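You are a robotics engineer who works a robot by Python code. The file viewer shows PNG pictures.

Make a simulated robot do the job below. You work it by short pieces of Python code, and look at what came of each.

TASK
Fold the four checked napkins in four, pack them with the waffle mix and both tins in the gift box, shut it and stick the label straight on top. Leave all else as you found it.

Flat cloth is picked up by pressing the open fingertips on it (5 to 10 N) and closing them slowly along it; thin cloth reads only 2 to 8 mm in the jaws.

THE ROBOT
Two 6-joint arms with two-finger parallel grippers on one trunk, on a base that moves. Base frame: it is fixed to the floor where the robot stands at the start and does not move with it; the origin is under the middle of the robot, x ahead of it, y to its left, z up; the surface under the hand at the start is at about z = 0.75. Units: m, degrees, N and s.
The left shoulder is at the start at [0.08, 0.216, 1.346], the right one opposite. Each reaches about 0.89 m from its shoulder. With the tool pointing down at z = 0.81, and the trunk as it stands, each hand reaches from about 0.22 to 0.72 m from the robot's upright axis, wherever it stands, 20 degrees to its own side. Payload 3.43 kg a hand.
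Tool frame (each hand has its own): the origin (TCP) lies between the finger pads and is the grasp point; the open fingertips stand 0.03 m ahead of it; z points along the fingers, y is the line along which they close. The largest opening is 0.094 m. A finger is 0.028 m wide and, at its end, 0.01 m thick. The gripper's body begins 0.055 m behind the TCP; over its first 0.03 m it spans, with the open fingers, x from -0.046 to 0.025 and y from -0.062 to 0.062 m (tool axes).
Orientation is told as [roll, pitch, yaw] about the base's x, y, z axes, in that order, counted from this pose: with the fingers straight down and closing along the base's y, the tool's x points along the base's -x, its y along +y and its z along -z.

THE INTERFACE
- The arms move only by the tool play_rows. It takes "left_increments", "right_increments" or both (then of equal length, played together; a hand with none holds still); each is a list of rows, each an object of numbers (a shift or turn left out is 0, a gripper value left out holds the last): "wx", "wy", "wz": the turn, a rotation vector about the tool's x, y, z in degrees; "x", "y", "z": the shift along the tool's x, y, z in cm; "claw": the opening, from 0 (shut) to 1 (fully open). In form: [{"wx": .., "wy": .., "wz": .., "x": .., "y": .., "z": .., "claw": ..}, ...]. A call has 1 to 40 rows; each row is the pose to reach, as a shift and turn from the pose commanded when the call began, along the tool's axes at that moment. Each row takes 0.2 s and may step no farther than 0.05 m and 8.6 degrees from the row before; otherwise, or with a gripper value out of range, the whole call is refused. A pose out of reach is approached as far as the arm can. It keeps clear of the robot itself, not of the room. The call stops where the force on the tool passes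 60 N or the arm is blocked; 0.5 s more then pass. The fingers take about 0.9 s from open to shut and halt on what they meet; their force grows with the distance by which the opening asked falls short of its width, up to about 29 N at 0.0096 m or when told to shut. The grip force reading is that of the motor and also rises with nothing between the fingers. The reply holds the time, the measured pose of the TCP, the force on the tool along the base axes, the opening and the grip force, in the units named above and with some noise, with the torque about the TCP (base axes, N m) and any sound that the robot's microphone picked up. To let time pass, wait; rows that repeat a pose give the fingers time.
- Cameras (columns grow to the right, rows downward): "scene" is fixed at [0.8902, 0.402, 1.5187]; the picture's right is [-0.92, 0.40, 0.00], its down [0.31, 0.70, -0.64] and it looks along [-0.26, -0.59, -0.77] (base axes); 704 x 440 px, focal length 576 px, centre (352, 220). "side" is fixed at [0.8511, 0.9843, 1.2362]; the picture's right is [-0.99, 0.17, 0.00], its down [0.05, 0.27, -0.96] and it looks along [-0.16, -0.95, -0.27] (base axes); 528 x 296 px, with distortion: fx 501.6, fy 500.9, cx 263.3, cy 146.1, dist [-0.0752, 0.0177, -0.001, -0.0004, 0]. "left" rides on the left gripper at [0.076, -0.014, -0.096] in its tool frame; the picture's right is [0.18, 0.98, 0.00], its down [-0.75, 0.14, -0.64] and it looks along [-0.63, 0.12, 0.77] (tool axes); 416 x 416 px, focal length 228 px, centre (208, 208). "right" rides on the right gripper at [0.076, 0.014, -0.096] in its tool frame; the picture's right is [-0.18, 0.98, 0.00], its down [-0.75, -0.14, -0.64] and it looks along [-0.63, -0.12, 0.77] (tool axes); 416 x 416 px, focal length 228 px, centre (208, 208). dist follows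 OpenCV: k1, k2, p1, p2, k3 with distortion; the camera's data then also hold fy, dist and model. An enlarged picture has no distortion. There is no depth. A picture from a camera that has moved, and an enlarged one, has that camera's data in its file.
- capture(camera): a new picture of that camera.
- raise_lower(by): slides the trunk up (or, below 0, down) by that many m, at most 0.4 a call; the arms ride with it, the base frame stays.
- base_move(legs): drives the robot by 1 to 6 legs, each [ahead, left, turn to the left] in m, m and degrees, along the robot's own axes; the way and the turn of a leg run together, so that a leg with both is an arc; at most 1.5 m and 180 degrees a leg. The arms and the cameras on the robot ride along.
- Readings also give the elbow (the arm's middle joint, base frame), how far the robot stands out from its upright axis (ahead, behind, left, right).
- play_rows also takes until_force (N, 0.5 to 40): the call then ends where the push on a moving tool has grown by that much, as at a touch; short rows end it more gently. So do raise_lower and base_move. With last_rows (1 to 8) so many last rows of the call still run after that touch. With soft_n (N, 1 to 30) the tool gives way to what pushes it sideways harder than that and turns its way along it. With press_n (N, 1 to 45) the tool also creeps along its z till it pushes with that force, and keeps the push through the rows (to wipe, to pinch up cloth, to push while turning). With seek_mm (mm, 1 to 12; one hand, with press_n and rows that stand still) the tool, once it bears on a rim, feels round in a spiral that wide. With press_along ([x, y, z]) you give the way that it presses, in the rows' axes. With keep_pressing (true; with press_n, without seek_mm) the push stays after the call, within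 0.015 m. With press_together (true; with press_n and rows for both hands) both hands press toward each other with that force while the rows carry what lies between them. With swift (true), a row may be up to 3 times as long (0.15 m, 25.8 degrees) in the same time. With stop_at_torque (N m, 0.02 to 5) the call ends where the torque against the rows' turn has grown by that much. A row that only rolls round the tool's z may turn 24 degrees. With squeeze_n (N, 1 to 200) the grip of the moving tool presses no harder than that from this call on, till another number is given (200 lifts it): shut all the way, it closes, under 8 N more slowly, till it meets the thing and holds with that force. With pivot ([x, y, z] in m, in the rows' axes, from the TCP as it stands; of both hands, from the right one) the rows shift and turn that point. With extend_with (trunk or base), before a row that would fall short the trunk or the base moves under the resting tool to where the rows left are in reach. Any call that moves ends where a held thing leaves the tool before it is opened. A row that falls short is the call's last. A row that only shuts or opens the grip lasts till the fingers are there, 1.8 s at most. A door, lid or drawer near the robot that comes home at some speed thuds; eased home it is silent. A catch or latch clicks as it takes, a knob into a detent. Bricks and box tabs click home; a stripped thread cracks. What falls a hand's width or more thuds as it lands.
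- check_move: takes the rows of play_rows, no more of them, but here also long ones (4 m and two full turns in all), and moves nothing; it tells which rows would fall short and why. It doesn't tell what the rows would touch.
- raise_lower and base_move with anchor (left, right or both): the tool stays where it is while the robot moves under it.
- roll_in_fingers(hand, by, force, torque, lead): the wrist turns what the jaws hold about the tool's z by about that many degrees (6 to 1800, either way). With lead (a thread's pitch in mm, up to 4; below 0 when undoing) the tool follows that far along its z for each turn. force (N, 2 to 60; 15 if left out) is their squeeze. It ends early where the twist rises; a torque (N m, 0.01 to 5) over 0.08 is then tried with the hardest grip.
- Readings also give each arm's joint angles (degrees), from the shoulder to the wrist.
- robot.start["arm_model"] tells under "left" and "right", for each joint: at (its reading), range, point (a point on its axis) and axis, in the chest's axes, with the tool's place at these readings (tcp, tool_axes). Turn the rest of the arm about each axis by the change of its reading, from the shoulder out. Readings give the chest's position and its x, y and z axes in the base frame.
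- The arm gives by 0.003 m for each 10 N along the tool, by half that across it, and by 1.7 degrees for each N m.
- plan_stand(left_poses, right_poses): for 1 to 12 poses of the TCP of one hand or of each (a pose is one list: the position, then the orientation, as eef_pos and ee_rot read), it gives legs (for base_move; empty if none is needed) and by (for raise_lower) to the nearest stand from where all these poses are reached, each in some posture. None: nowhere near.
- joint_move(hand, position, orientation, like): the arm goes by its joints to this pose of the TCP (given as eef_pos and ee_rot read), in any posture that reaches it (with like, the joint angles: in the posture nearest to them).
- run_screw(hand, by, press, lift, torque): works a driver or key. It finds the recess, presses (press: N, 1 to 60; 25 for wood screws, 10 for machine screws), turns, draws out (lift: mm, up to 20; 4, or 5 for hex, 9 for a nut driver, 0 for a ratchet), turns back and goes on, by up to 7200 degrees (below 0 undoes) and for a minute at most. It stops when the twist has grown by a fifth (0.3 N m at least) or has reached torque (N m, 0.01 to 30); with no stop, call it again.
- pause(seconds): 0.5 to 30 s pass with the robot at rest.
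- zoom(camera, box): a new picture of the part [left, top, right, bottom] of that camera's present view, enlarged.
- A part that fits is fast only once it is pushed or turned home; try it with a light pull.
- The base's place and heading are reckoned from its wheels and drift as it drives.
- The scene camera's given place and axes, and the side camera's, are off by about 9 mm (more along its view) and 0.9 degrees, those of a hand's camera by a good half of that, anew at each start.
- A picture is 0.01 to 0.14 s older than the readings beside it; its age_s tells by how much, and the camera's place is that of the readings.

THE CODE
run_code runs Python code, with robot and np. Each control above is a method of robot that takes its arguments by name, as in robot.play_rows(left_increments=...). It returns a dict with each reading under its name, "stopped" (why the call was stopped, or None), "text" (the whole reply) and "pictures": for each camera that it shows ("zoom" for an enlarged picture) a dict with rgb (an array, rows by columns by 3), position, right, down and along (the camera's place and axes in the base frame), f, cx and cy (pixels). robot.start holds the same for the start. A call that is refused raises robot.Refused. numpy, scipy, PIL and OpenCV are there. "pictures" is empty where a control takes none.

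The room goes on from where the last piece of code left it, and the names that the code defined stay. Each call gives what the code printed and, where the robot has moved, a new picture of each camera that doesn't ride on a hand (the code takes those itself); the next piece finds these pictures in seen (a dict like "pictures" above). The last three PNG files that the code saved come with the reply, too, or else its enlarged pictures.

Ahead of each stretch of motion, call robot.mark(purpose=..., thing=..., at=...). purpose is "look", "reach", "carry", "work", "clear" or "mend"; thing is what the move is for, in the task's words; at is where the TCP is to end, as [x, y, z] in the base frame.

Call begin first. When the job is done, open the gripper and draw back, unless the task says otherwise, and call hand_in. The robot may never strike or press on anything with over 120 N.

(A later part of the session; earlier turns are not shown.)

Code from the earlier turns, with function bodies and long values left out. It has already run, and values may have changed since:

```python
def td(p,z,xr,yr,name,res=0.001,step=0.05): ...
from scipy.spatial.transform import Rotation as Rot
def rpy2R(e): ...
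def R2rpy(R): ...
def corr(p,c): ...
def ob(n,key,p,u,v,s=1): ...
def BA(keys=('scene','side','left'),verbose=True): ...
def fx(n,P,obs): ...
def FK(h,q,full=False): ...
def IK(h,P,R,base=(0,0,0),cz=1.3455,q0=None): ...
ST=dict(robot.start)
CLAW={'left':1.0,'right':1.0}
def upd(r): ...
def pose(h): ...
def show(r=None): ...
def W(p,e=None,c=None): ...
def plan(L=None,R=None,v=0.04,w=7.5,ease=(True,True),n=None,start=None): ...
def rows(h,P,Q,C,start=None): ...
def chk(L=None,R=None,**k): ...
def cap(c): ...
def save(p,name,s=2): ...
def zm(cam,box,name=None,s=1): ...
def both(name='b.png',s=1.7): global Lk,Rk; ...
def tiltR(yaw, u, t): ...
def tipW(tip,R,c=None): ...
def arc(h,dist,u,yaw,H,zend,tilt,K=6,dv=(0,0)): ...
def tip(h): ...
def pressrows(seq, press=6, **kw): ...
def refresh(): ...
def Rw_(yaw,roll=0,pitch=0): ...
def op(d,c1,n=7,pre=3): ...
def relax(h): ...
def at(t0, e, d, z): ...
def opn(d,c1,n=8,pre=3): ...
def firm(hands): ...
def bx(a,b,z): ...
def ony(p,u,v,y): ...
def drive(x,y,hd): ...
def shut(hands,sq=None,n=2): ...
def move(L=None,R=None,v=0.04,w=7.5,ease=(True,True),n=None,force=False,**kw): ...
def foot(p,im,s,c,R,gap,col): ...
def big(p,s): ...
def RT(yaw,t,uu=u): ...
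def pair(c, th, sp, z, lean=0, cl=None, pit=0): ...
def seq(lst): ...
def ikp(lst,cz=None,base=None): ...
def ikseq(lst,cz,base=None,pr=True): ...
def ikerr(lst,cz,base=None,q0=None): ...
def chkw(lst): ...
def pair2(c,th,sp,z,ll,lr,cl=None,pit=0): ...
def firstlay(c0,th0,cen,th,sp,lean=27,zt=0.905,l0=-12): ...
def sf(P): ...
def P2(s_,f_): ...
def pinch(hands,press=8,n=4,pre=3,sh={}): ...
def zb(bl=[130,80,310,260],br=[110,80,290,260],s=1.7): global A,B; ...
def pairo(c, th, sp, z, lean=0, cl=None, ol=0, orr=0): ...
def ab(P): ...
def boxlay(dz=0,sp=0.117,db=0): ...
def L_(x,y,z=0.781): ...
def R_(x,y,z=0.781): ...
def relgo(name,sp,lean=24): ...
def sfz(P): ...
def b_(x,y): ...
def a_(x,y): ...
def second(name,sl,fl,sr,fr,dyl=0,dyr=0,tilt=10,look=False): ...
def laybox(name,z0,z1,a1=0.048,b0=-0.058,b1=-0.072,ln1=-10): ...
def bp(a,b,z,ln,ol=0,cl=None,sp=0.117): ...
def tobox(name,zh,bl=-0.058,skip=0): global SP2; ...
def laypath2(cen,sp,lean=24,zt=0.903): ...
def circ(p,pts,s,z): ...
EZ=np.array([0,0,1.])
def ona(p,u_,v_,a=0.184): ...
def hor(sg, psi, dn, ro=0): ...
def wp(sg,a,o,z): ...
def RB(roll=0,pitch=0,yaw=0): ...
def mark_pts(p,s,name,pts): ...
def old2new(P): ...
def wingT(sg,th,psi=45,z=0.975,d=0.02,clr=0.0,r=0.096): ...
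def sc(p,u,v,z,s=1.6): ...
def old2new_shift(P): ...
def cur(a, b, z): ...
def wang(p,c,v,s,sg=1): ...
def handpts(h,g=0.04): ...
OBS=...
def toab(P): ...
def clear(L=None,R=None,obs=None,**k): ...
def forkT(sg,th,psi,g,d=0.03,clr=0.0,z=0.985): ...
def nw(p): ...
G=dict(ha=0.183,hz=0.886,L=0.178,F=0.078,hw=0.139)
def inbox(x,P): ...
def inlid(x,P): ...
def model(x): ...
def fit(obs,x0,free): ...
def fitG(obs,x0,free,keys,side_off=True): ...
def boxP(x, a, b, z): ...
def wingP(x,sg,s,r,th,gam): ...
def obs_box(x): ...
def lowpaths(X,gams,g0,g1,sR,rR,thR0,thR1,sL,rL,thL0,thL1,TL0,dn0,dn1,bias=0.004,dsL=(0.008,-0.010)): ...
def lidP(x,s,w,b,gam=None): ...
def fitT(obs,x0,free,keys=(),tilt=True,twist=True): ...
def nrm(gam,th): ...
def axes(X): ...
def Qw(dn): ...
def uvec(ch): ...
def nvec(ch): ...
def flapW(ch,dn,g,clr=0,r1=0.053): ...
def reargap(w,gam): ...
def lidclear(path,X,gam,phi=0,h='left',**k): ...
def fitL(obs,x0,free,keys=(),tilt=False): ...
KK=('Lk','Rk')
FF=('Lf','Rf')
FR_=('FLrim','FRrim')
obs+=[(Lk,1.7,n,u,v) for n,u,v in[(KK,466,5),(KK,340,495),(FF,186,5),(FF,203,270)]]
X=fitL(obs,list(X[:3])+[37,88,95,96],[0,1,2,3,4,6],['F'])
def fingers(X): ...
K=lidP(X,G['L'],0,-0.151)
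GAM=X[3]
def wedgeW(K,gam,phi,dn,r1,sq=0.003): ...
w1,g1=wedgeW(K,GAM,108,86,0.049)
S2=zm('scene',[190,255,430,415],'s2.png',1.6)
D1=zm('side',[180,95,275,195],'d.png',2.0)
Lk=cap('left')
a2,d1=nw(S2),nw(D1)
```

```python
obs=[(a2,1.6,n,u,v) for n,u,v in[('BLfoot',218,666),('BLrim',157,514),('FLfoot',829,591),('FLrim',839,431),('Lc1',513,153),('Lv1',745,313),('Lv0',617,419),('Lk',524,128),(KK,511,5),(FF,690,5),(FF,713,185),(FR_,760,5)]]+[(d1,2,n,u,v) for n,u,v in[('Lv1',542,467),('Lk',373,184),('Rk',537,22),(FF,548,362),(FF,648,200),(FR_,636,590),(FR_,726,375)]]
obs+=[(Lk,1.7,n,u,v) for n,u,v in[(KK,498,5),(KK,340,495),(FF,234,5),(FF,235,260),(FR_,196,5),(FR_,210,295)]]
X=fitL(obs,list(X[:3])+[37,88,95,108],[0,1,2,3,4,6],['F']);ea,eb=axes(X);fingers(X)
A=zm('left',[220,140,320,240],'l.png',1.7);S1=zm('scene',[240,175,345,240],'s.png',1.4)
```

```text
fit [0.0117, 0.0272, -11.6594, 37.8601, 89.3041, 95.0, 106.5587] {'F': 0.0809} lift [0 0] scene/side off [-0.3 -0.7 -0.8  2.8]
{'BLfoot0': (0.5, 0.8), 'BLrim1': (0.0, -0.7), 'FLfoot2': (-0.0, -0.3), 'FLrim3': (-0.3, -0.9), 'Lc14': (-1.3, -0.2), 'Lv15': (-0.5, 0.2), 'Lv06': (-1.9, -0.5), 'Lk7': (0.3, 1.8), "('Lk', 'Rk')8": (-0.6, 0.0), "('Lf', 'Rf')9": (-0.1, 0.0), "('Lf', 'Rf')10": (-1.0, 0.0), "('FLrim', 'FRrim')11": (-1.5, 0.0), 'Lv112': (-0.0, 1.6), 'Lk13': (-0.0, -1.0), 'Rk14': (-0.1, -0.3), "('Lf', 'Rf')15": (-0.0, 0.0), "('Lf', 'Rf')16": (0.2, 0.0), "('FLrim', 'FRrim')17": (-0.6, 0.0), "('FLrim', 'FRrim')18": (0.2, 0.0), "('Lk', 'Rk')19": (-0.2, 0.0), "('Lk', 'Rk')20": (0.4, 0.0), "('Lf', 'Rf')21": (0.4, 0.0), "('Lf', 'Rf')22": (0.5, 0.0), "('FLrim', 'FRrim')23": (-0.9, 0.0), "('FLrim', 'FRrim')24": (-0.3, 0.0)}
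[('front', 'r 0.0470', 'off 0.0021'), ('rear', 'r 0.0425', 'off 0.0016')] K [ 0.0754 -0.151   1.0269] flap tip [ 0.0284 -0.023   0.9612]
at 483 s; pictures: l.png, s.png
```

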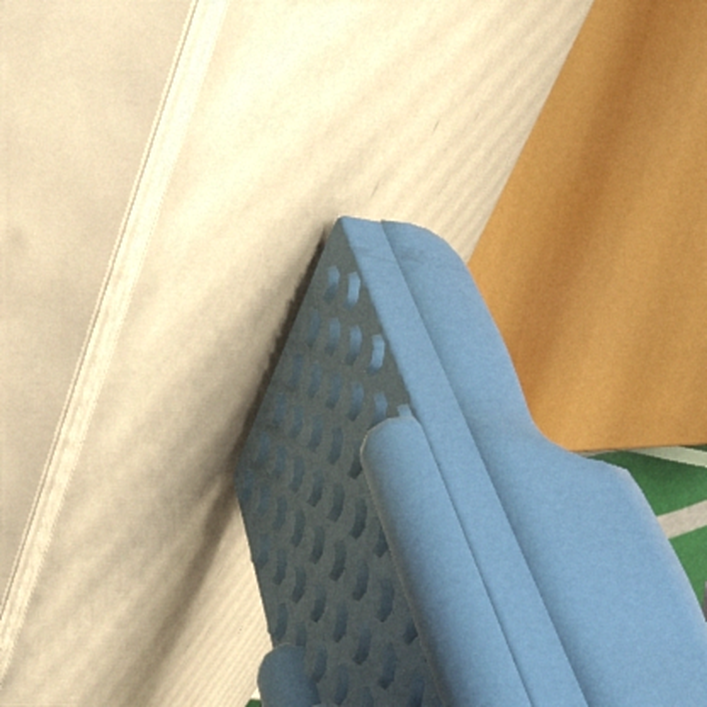

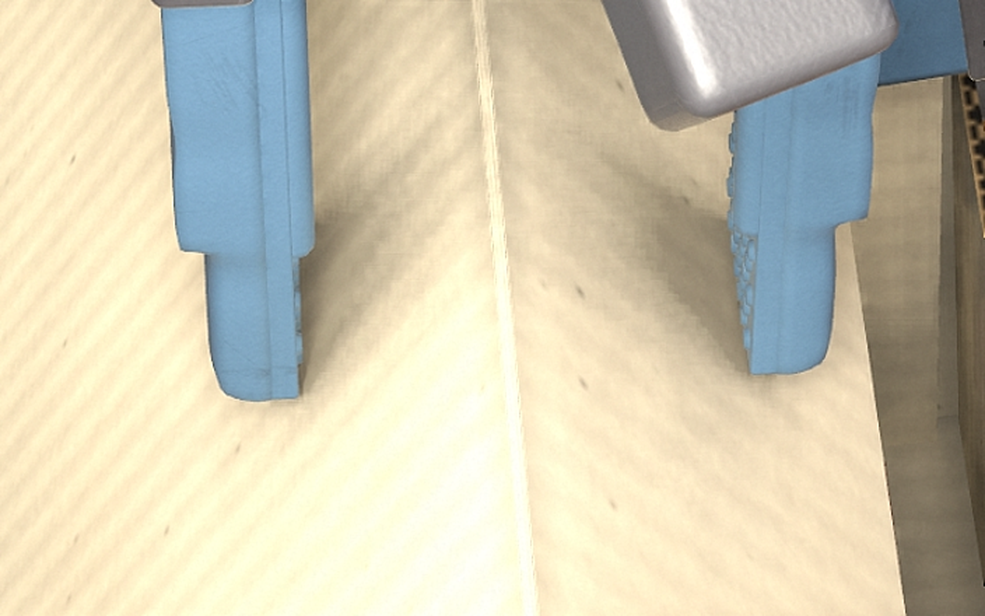

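```python
pR,QR=pose('right');t0=tip('right');cl=CLAW['left']-0.0032/0.094
exitR=[tipW(t0+0.002*EZ,QR,0.30),tipW(t0-0.075*ea+0.010*EZ-0.002*eb,QR,0.30),tipW(boxP(X,-0.035,-0.365,0.955),hor(-1,20,14,90),0.05)]
clear(R=exitR,L=[W(None)]*3,obs=obs_box(X))
robot.mark(purpose='clear',thing='gift box: right wing of the lid',at=[float(x) for x in exitR[-1][0]])
r=upd(robot.play_rows(left_increments=[dict(claw=cl)]*3,right_increments=[dict(claw=CLAW['right']),dict(claw=0.16),dict(claw=0.30)]));CLAW['left']=cl;CLAW['right']=0.30;show(r)
r=move(R=exitR[1:],v=[0.025,0.035])
S2=zm('scene',[190,255,430,415],'s2.png',1.6)
D1=zm('side',[180,95,275,195],'d.png',2.0);both('b.png')
a2,d1=nw(S2),nw(D1)
```

```text
10 rows {'r:front': (0.007, 0), 'r:rwall': (0.004, 0), 'r:table': (0.031, 0), 'hands': 0.088}
t 485.1 stopped: None base [0.125, -0.041, -4.7] chest 1.3855
  left [0.7681, -0.0499, 1.0212] [4.7, -0.2, -106.1] F [-5.0, -2.3, 5.2] open 0.0542 gf 4.5
  right [0.7003, -0.1809, 0.9057] [49.8, -82.6, -65.7] F [1.3, -0.2, 3.6] open 0.0286 gf 0.0
  > left joints allow a turn about the tool's z of: [80.0, -250.0]
  > right joints allow a turn about the tool's z of: [60.0, -280.0]
Traceback (most recent call last):
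  File "code214", line 6, in <module>
    r=move(R=exitR[1:],v=[0.025,0.035])
  File "code58", line 6, in move
    if 'every row is in reach' not in t: raise RuntimeError('NOT MOVED: '+t)
                                         ^^^^^^^^^^^^^^^^^^^^^^^^^^^^^^^^^^^
RuntimeError: NOT MOVED: right hand would fall short: row 7, 8, 9 (row 7: the arm can't take that pose from this posture; short by 0.008 m and 2.0 degrees; another posture of the arm reaches the last pose; with extend_with the robot looks for a place from which the rows are in reach)
at 485 s; pictures: scene, side
```

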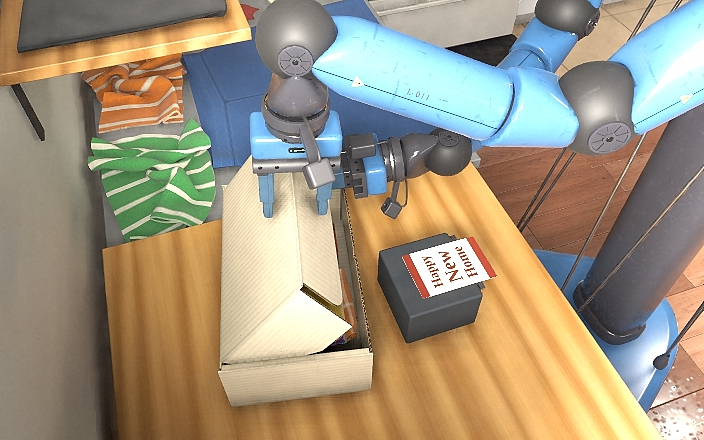

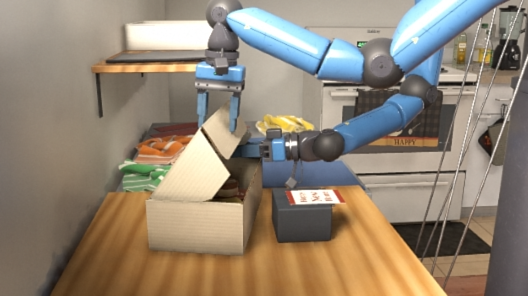

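```python
print(ST['right_joint angles'],ST['left_joint angles'])
pR,QR=pose('right');t0=tip('right')
for psi,dn,ro in((20,14,90),(10,25,90),(0,30,90),(-10,25,90),(0,14,90),(-15,10,90),(10,35,90)):
    e=[tipW(t0-0.075*ea+0.010*EZ-0.002*eb,QR,0.30),tipW(boxP(X,-0.035,-0.365,0.955),hor(-1,psi,dn,ro),0.05)]
    print(psi,dn,ro,end=' ');chk(R=e,v=[0.025,0.035])
for u in (0,0.5,1):
    print(IK('right',pR-0.075*u*ea+0.01*u*EZ,QR,ST['robot x, y, heading'],1.3855,ST['right_joint angles']))
```

```text
[-27.5, 0.4, 0.0, 77.9, -97.0, -39.0, 108.4] [-17.6, 40.9, 0.0, 71.9, -0.3, -108.2, -84.2]
20 14 90 9 rows: right hand would fall short: row 7, 8, 9 (row 7: the arm can't take that pose from this posture; short by 0.004 m and 1.0 degrees; another posture of the arm reaches the last pose; with extend_with the robot looks for a place from which the rows are in reach)
10 25 90 9 rows: every row is in reach
0 30 90 9 rows: every row is in reach
-10 25 90 8 rows: every row is in reach
0 14 90 8 rows: every row is in reach
-15 10 90 7 rows: every row is in reach
10 35 90 10 rows: every row is in reach
(array([-28. ,   0.7,   0. ,  77.5, -97. , -39.2, 108.5]), 0.0)
(array([-32.4,  -4.1,   0. ,  83.6, -94.1, -43.3, 105.8]), 0.0)
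(array([-37.5,  -8.4,   0. ,  88.8, -92.1, -48.3, 104.2]), 0.0)
at 485 s; pictures: scene, side
```

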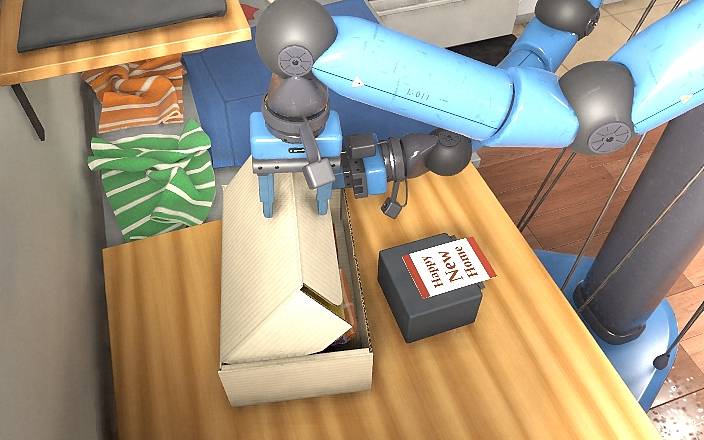

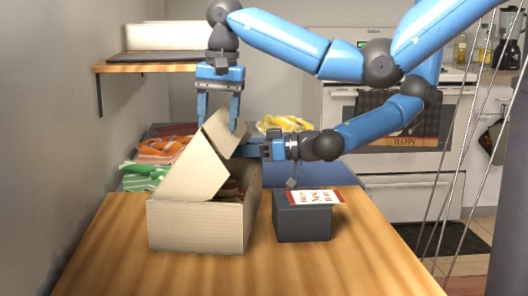

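```python
e=[tipW(t0-0.08*ea+0.010*EZ-0.002*eb,QR,0.30),tipW(boxP(X,-0.04,-0.37,0.96),hor(-1,8,35,90),0.04)]
clear(R=e,L=[W(None)]*2,obs=obs_box(X),v=[0.025,0.035])
robot.mark(purpose='clear',thing='gift box: right wing of the lid',at=[float(x) for x in e[-1][0]])
r=move(R=e,v=[0.025,0.035])
S2=zm('scene',[190,255,430,415],'s2.png',1.6)
D1=zm('side',[180,95,275,195],'d.png',2.0);both('b.png')
a2,d1=nw(S2),nw(D1)
```

```text
10 rows {'r:front': (0.004, 0), 'r:rwall': (0.002, 0), 'r:table': (0.029, 0), 'hands': 0.096}
t 487.7 stopped: None base [0.125, -0.041, -4.7] chest 1.3855
  left [0.7681, -0.0499, 1.0212] [4.7, -0.2, -106.1] F [-5.2, -2.2, 5.1] open 0.0542 gf 4.2
  right [0.5747, -0.2297, 0.9767] [0.2, -55.0, 3.0] F [1.1, 1.3, 1.2] open 0.0048 gf 0.0
  > right joints allow a turn about the tool's z of: [170.0, -170.0]
at 488 s; pictures: scene, side, s2.png, d.png, b.png
```

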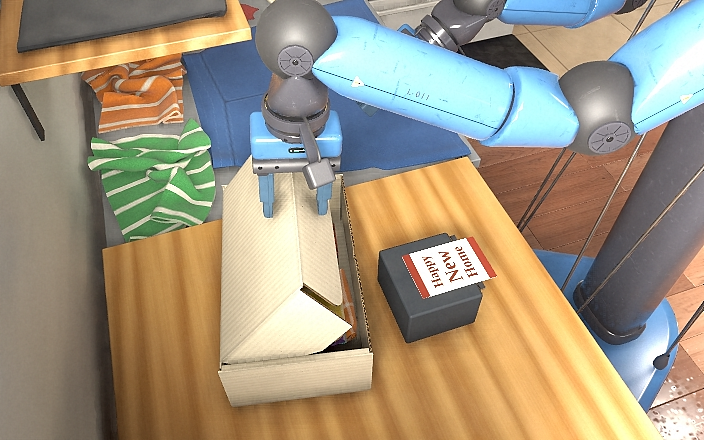

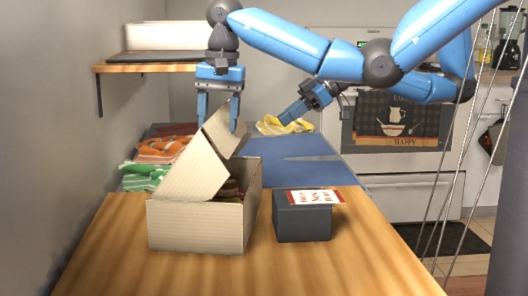

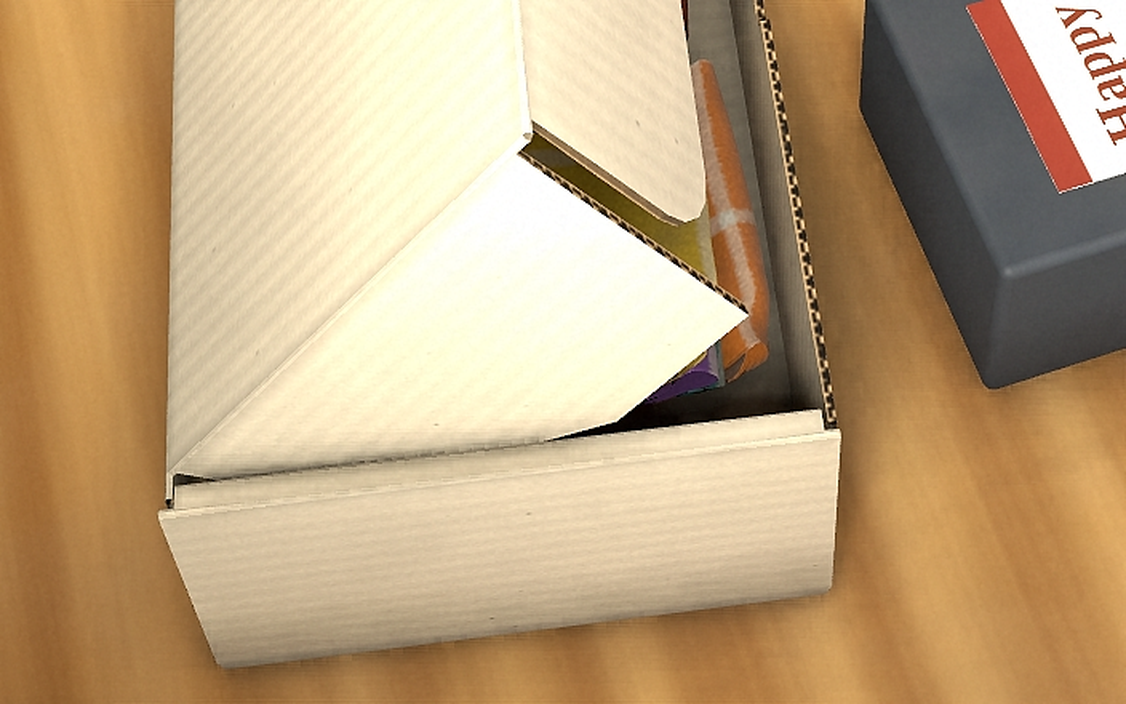

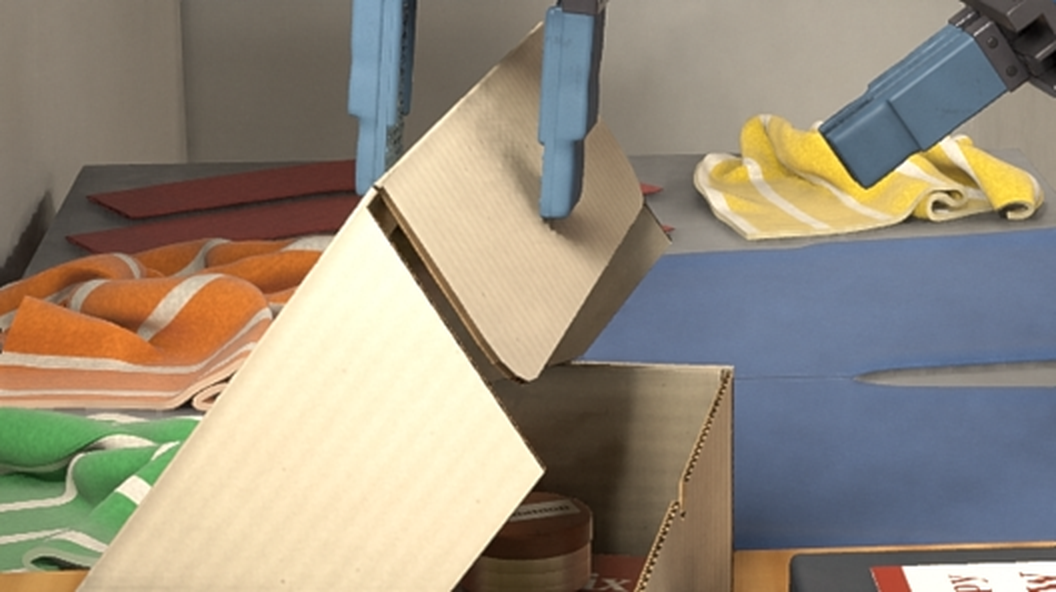

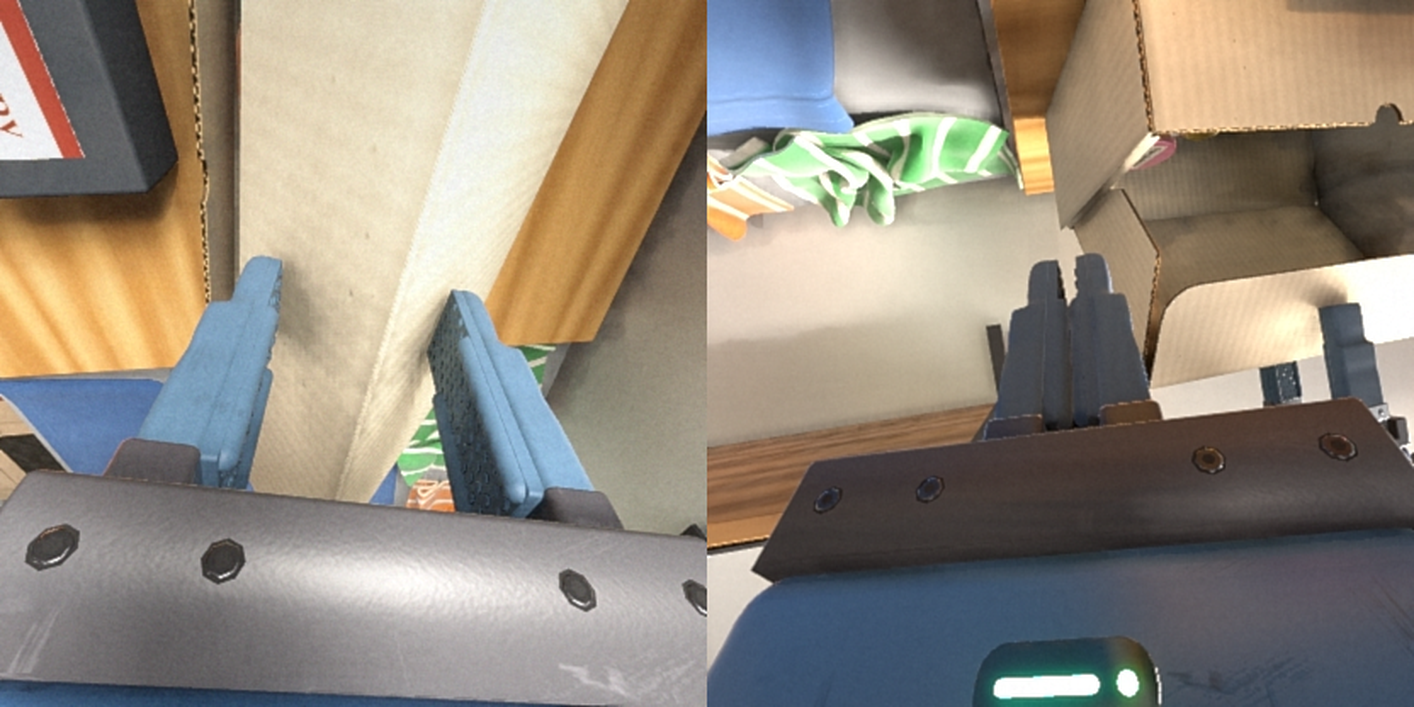

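```python
def swing(X,dgs):
    H=lidP(X,0,0,-0.151);p,Q=pose('left');ea,eb=axes(X);out=[]
    for d in dgs:
        Rr=Rot.from_rotvec(-eb*np.radians(d)).as_matrix();out.append(W(H+Rr@(p-H),Rr@Q))
    return out
sw=swing(X,(7,14,21));print([inbox(X,w[0]+0.03*w[1][:,2]).round(4) for w in sw]);clear(L=sw,R=[W(None)]*3,obs=obs_box(X),v=0.012,w=4)
robot.mark(purpose='work',thing='gift box: lower the lid and tuck in the flap',at=[float(x) for x in sw[-1][0]])
r=move(L=sw,v=0.012,w=4)
S2=zm('scene',[190,255,430,415],'s2.png',1.6)
D1=zm('side',[175,115,290,225],'d.png',2.0);both('b.png')
a2,d1=nw(S2),nw(D1)
```

```text
[array([ 0.0629, -0.1514,  0.9771]), array([ 0.0527, -0.1514,  0.9615]), array([ 0.0445, -0.1514,  0.9449])]
7 rows {'hands': 0.12}
t 489.6 stopped: None base [0.1251, -0.041, -4.7] chest 1.3855
  left [0.7287, -0.0373, 0.9719] [25.5, 0.1, -106.2] F [-5.1, 0.0, 5.3] open 0.054 gf 3.4
  right [0.575, -0.2297, 0.9771] [0.2, -55.0, 3.0] F [1.0, 1.4, 0.6] open 0.0048 gf 0.1
  > left joints allow a turn about the tool's z of: [80.0, -250.0]
at 490 s; pictures: scene, side, s2.png, d.png, b.png
```

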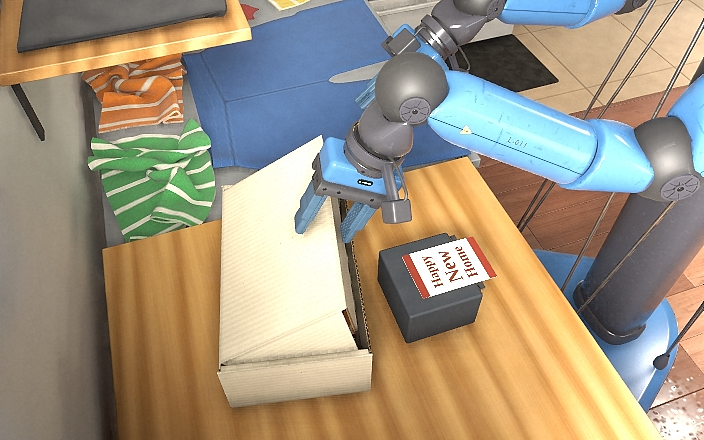

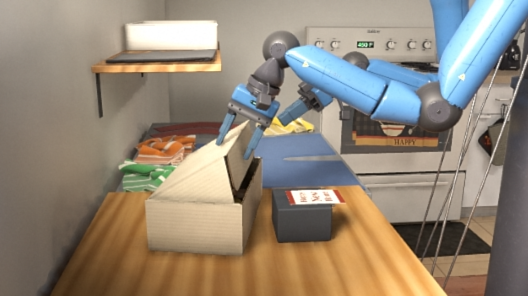

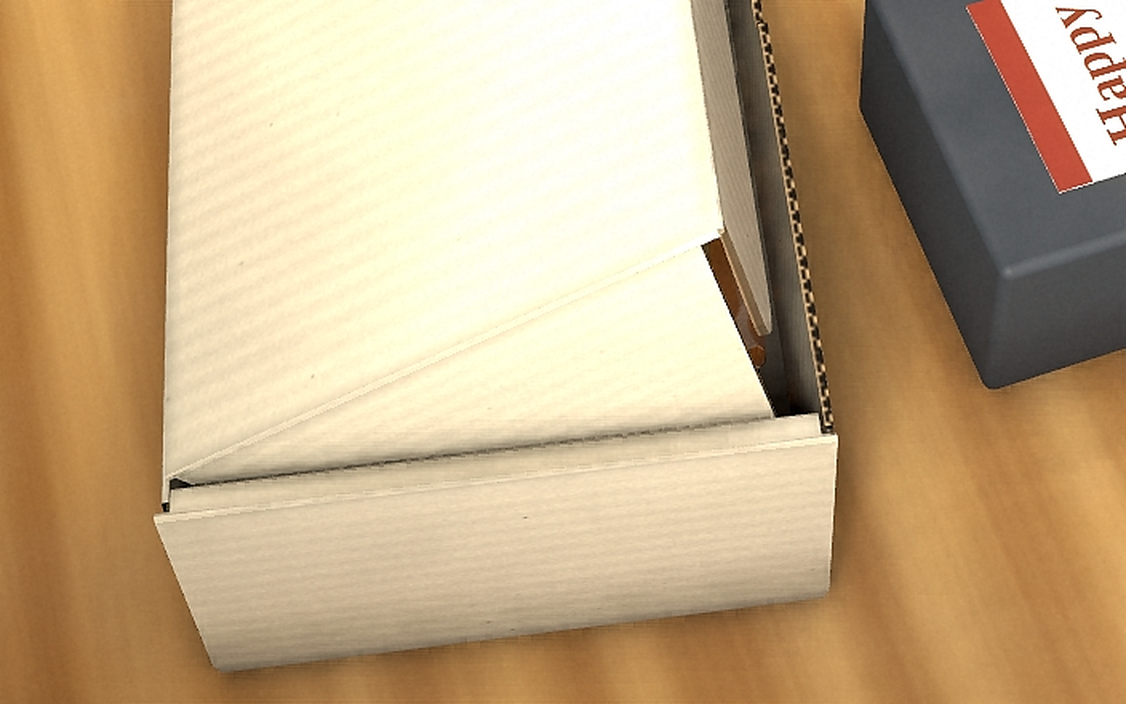

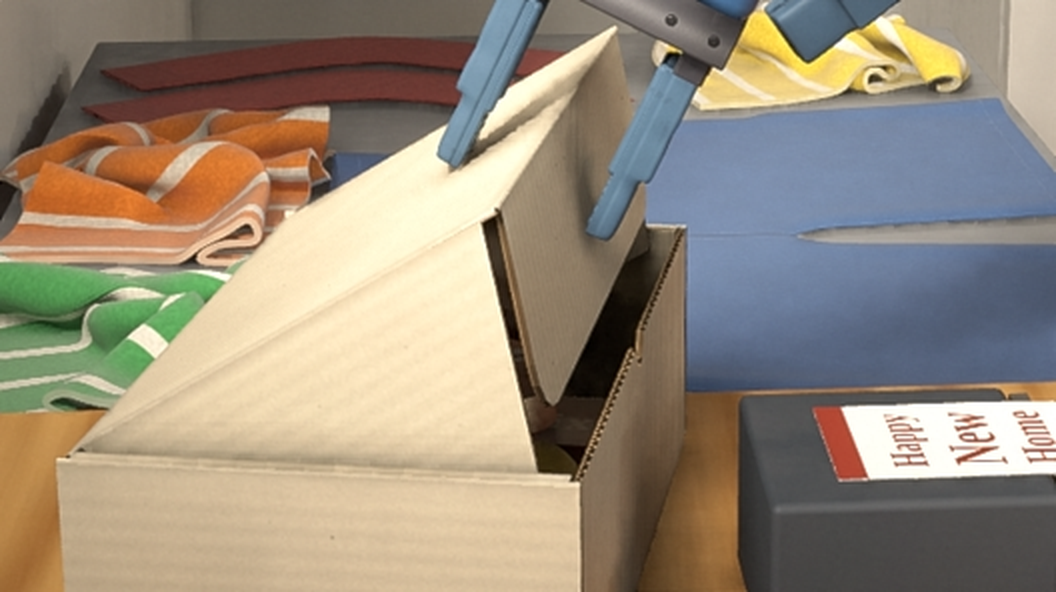

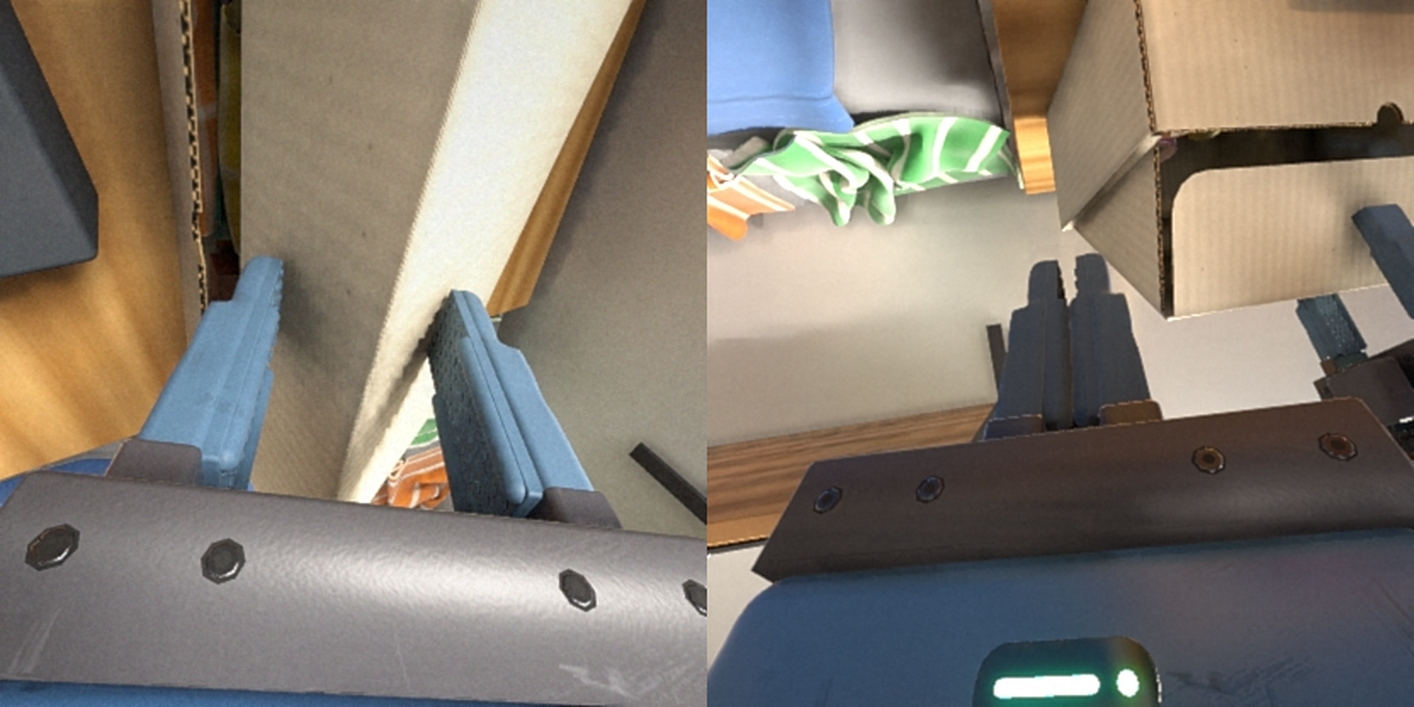

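```python
obs=[(a2,1.6,n,u,v) for n,u,v in[('BLfoot',217,670),('BLrim',154,517),('FLfoot',828,594),('FLrim',837,436),('Lc1',701,244),('Lk',721,231),(KK,690,5),(FR_,758,5),(FF,770,325),(FF,726,5)]]+[(d1,2,n,u,v) for n,u,v in[('Lk',499,209),('Rk',615,28),(FF,556,400),(FF,645,215),('FLrim',582,483),('FRrim',686,227),('BLrim',57,459)]]
obs+=[(Lk,1.7,n,u,v) for n,u,v in[(KK,476,5),(KK,342,480),(FF,241,5),(FF,241,260),(FR_,186,5),(FR_,204,305)]]
X=fitL(obs,list(X[:3])+[59,89,89,109],[0,1,2,3,6],[]);ea,eb=axes(X);fingers(X)
sw=swing(X,[(70-X[3])/2,70-X[3]])
p,Q=sw[-1][:2];g0=ST['left_opening'];Pr=p+0.03*Q[:,2]+g0/2*Q[:,1];Xe=X.copy();Xe[3]=70;sr=inlid(Xe,Pr);print('rear contact',sr.round(4),'dn',np.degrees(np.arcsin(-Q[2,2])))
def rearW(gam,dn,g,s_=None):
    Q=Qw(dn);return tipW(lidP(X,sr[0] if s_ is None else s_,-0.002,sr[2],gam)-g/2*Q[:,1],Q,g/0.094)
tuck=sw+[rearW(72,66,0.066),rearW(77,76,0.082),rearW(83,82,0.084),rearW(88,85,0.084)]
for w in tuck: print(inbox(X,w[0]+0.03*w[1][:,2]-(w[2] or CLAW['left'])*0.047*w[1][:,1]).round(4))
ob=obs_box(X);clear(L=tuck,R=[W(None)]*6,obs={'disp':OBS['disp']},v=0.010,w=5);chk(L=tuck,v=0.010,w=5)
```

```text
fit [0.0132, 0.0302, -11.7409, 59.7891, 89.0, 89.0, 108.6441] {} lift [0 0] scene/side off [-1.1  1.5 -2.1  2.2]
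{'BLfoot0': (0.4, 0.8), 'BLrim1': (0.4, -0.4), 'FLfoot2': (0.5, 0.1), 'FLrim3': (0.4, -1.1), 'Lc14': (-1.9, 0.3), 'Lk5': (-0.5, 0.8), "('Lk', 'Rk')6": (1.1, 0.0), "('FLrim', 'FRrim')7": (-2.3, 0.0), "('Lf', 'Rf')8": (-0.6, 0.0), "('Lf', 'Rf')9": (1.3, 0.0), 'Lk10': (-1.6, 0.8), 'Rk11': (-1.1, 1.7), "('Lf', 'Rf')12": (-1.5, 0.0), "('Lf', 'Rf')13": (-0.6, 0.0), 'FLrim14': (0.2, -1.6), 'FRrim15': (-0.1, -0.7), 'BLrim16': (0.4, -0.9), "('Lk', 'Rk')17": (0.6, 0.0), "('Lk', 'Rk')18": (-0.5, 0.0), "('Lf', 'Rf')19": (0.6, 0.0), "('Lf', 'Rf')20": (0.5, 0.0), "('FLrim', 'FRrim')21": (-1.3, 0.0), "('FLrim', 'FRrim')22": (-0.5, 0.0)}
[('front', 'r 0.0442', 'off 0.0032'), ('rear', 'r 0.0415', 'off 0.0018')] K [ 0.0307 -0.151   0.9758] flap tip [ 0.0145 -0.023   0.8966]
rear contact [ 0.137  -0.0018 -0.1535] dn 54.28898914724172
[ 0.0157 -0.1536  0.9185]
[ 0.0135 -0.1536  0.9033]
[-0.0049 -0.1535  0.9034]
[-0.0276 -0.1535  0.8989]
[-0.0339 -0.1535  0.893 ]
[-0.0355 -0.1535  0.8855]
12 rows {'l:disp': (0.027, 11), 'hands': 0.11}
12 rows: every row is in reach
at 490 s; pictures: scene, side
```

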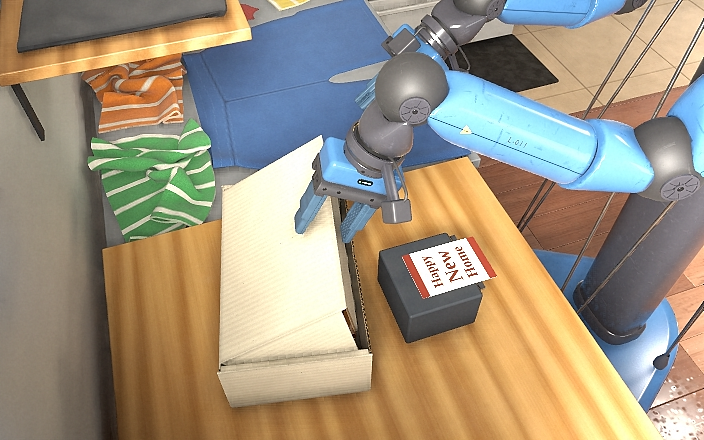

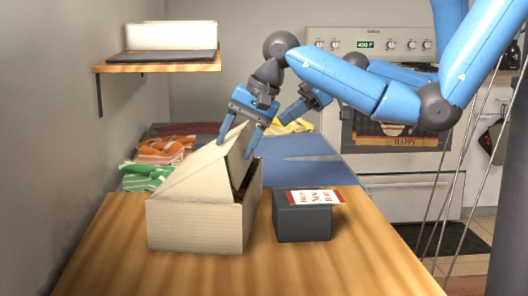

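```python
robot.mark(purpose='work',thing='gift box: tuck in the flap and shut the lid',at=[float(x) for x in tuck[-1][0]])
r=move(L=tuck,v=0.010,w=5,until_force=18)
print(inbox(X,tip('left')).round(4),ST['left_opening'])
S2=zm('scene',[190,160,430,415],'s2.png',1.6)
D1=zm('side',[140,140,290,260],'d.png',2.0);both('b.png')
```

```text
t 493.1 stopped: None base [0.125, -0.041, -4.7] chest 1.3855
  left [0.7044, -0.0303, 0.9175] [5.4, 0.0, -106.1] F [-3.1, -1.1, 2.3] open 0.0826 gf 0.0
  right [0.5754, -0.2299, 0.9768] [0.2, -55.0, 3.0] F [0.9, 1.5, 0.7] open 0.0048 gf 0.0
  > left joints allow a turn about the tool's z of: [80.0, -250.0]
[ 0.0078 -0.1537  0.8876] 0.0826
at 493 s; pictures: scene, side, s2.png, d.png, b.png
```

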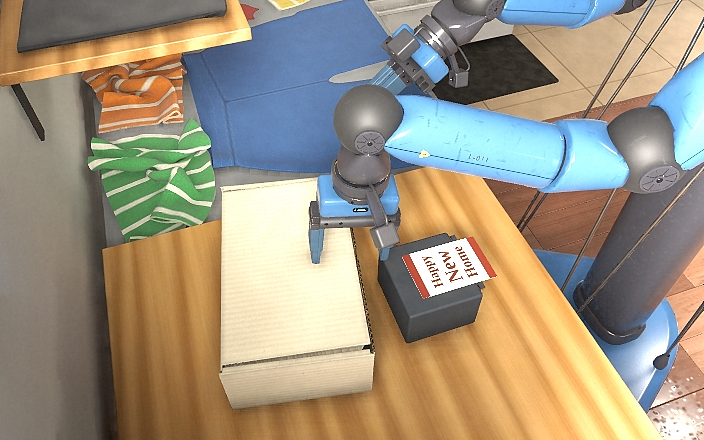

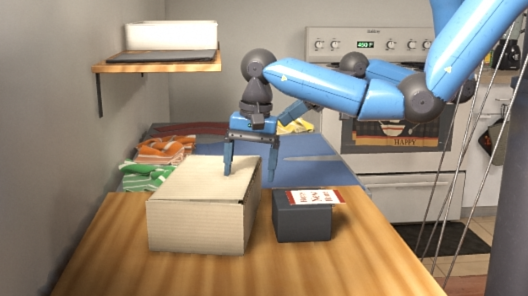

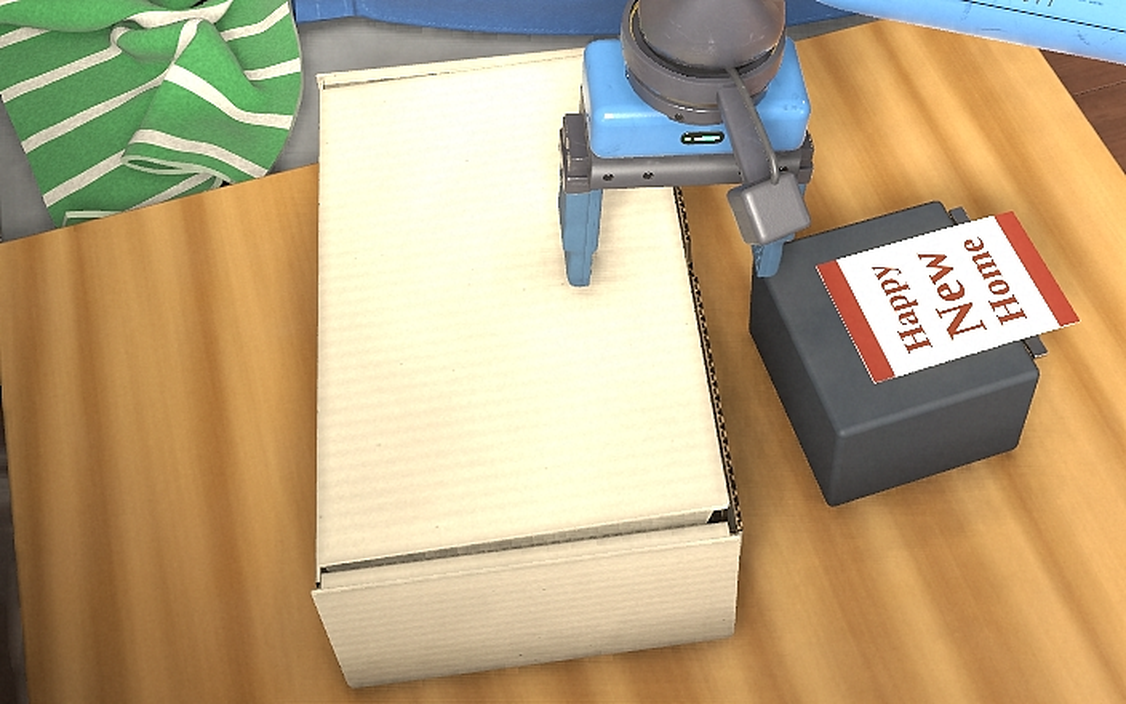

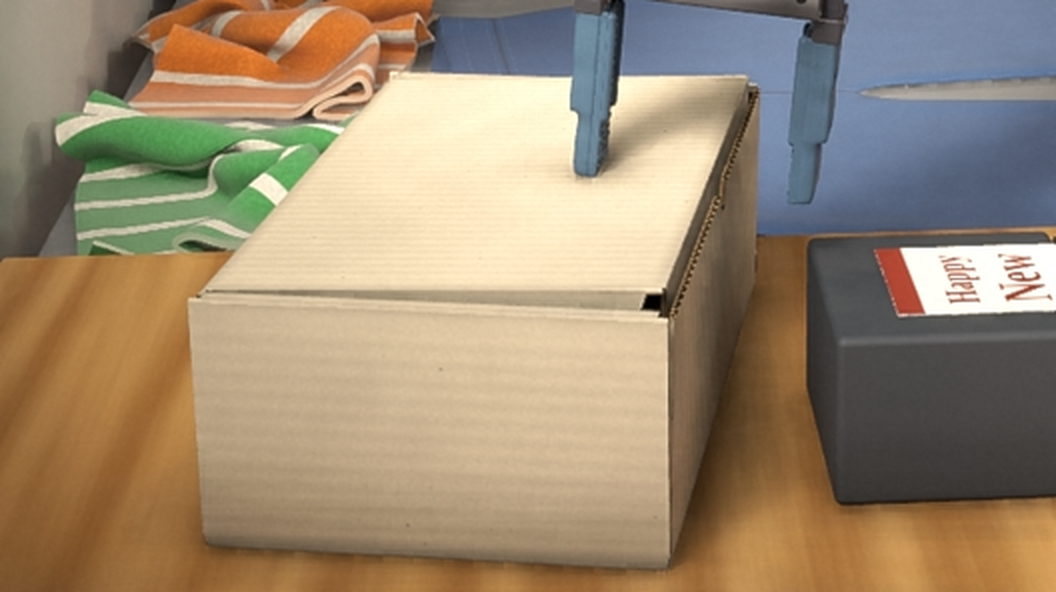

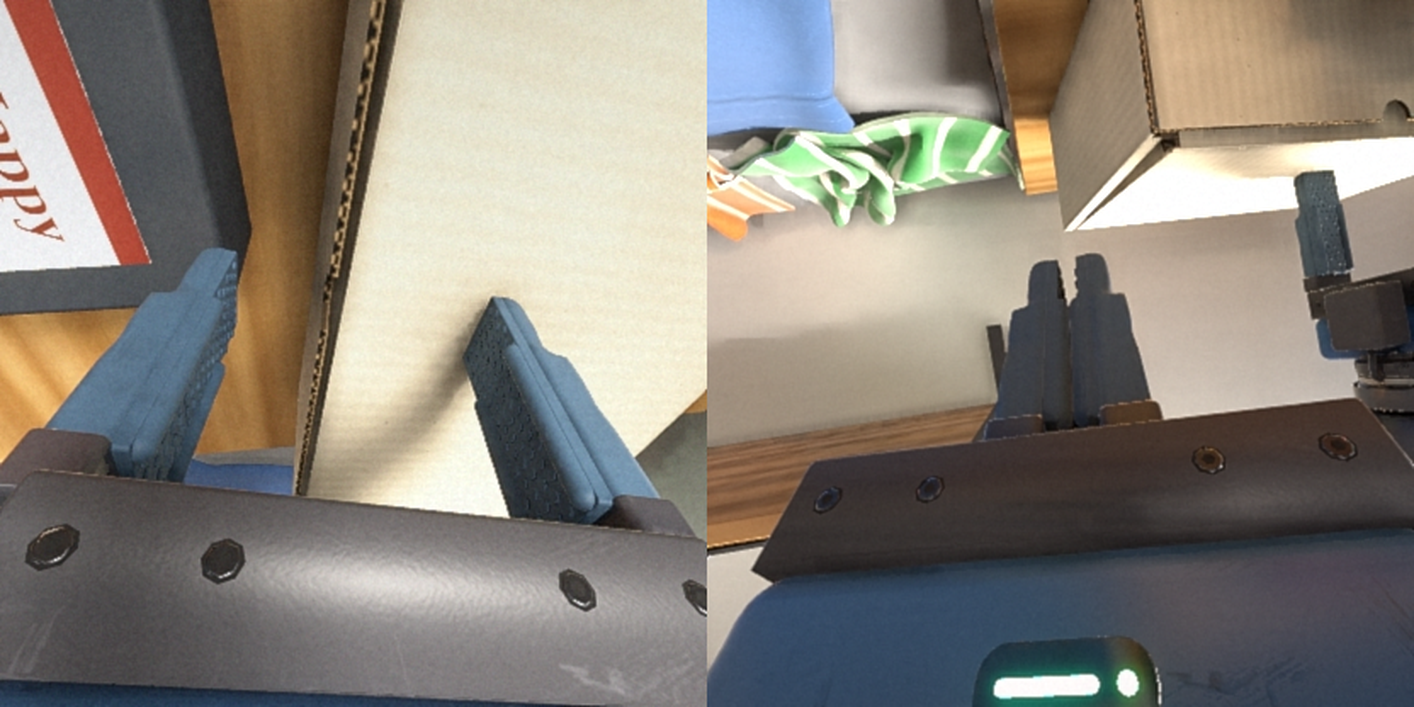

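```python
p,Q=pose('left')
robot.mark(purpose='work',thing='gift box: press the lid shut',at=[float(x) for x in p-0.008*EZ])
r=move(L=[W(p-0.010*EZ,Q)],n=5,until_force=10,ease=(False,False))
print(inbox(X,tip('left')).round(4));print(r['text'][-300:])
D1=zm('side',[140,140,290,260],'d.png',2.0);both('b.png')
```

```text
t 494.4 stopped: None base [0.125, -0.041, -4.7] chest 1.3855
  left [0.7042, -0.0302, 0.9073] [5.5, 0.0, -106.1] F [-3.5, -0.2, 2.9] open 0.0823 gf 0.1
  right [0.5752, -0.2299, 0.9769] [0.2, -55.0, 3.0] F [0.8, 1.6, 0.7] open 0.0048 gf 0.0
  > left joints allow a turn about the tool's z of: [80.0, -250.0]
[ 0.0076 -0.1537  0.8774]
low a turn about the tool's z of: [80.0, -250.0]
trunk travel left (down, up): [-0.717, 0.123]
robot x, y, heading: [0.125, -0.041, -4.7]
stands out: [0.63, 0.39, 0.35, 0.36]
chest position: [0.1256, -0.0392, 1.3855]
chest axes: [[0.9971, -0.0761, 0.0002], [0.0761, 0.9971, 0.0], [-0.0002, 0.0, 1.0]]
at 494 s; pictures: scene, side, d.png, b.png
```

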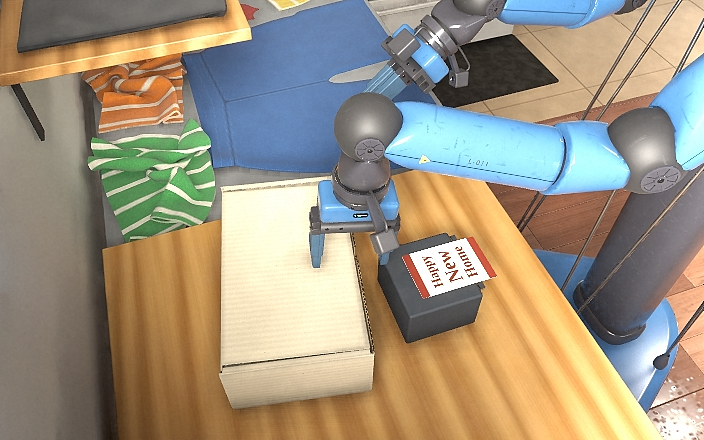

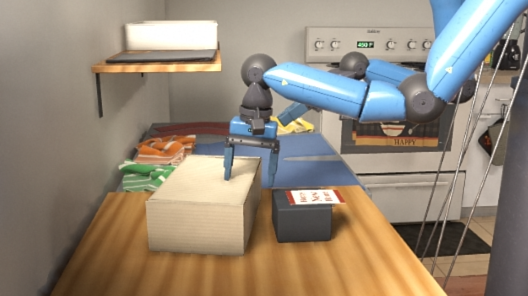

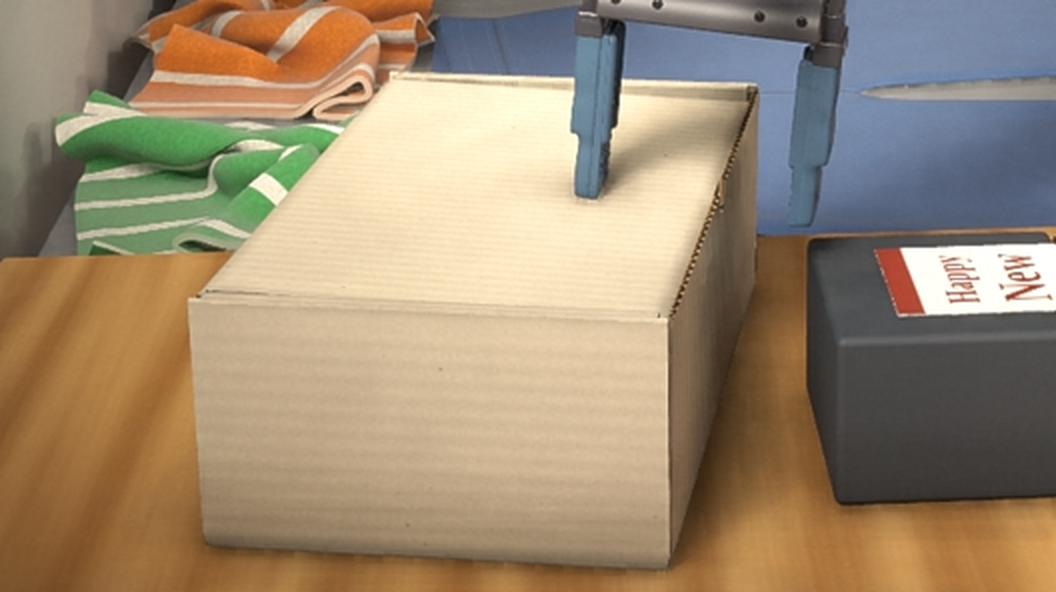

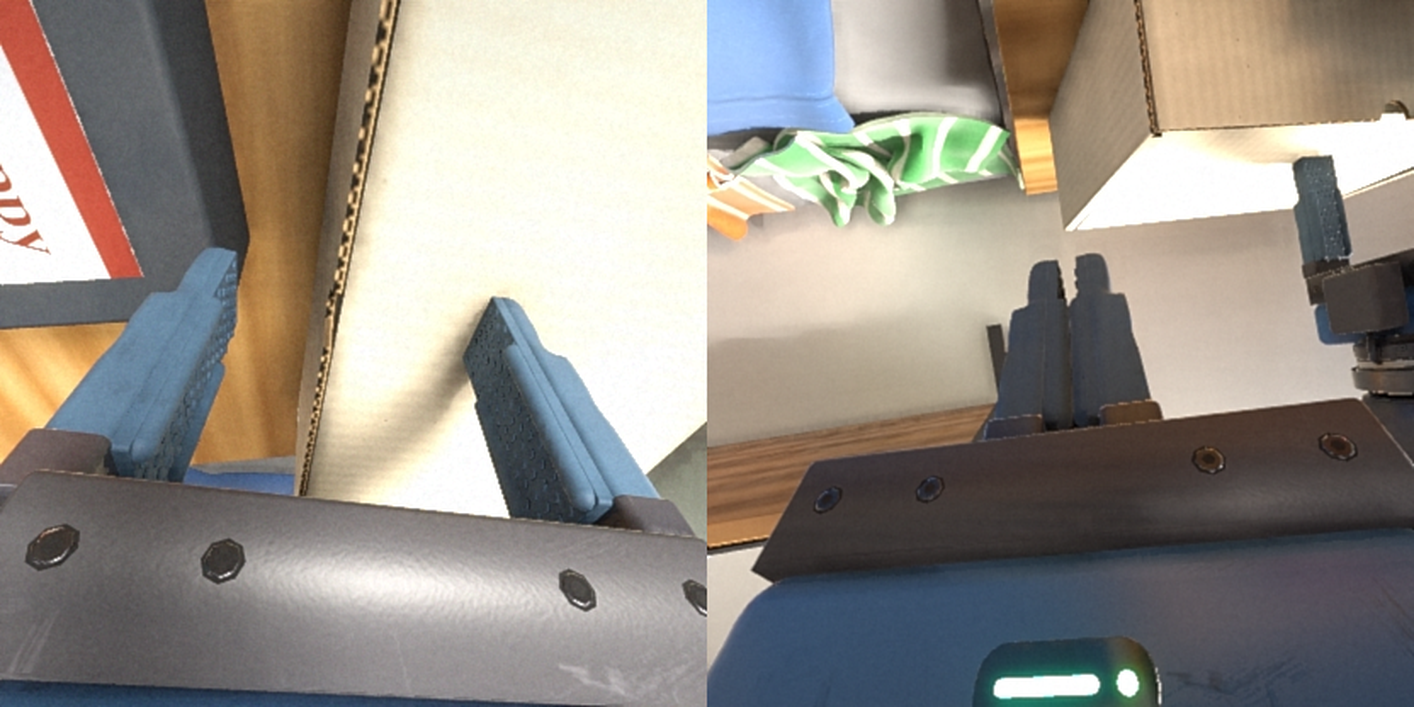

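```python
S1=zm('scene',[385,222,515,304],'s.png',1.6);D1=zm('side',[265,175,365,245],'d.png',1.8)
a1,d1=nw(S1),nw(D1)
```

```text
at 494 s; pictures: s.png, d.png
```

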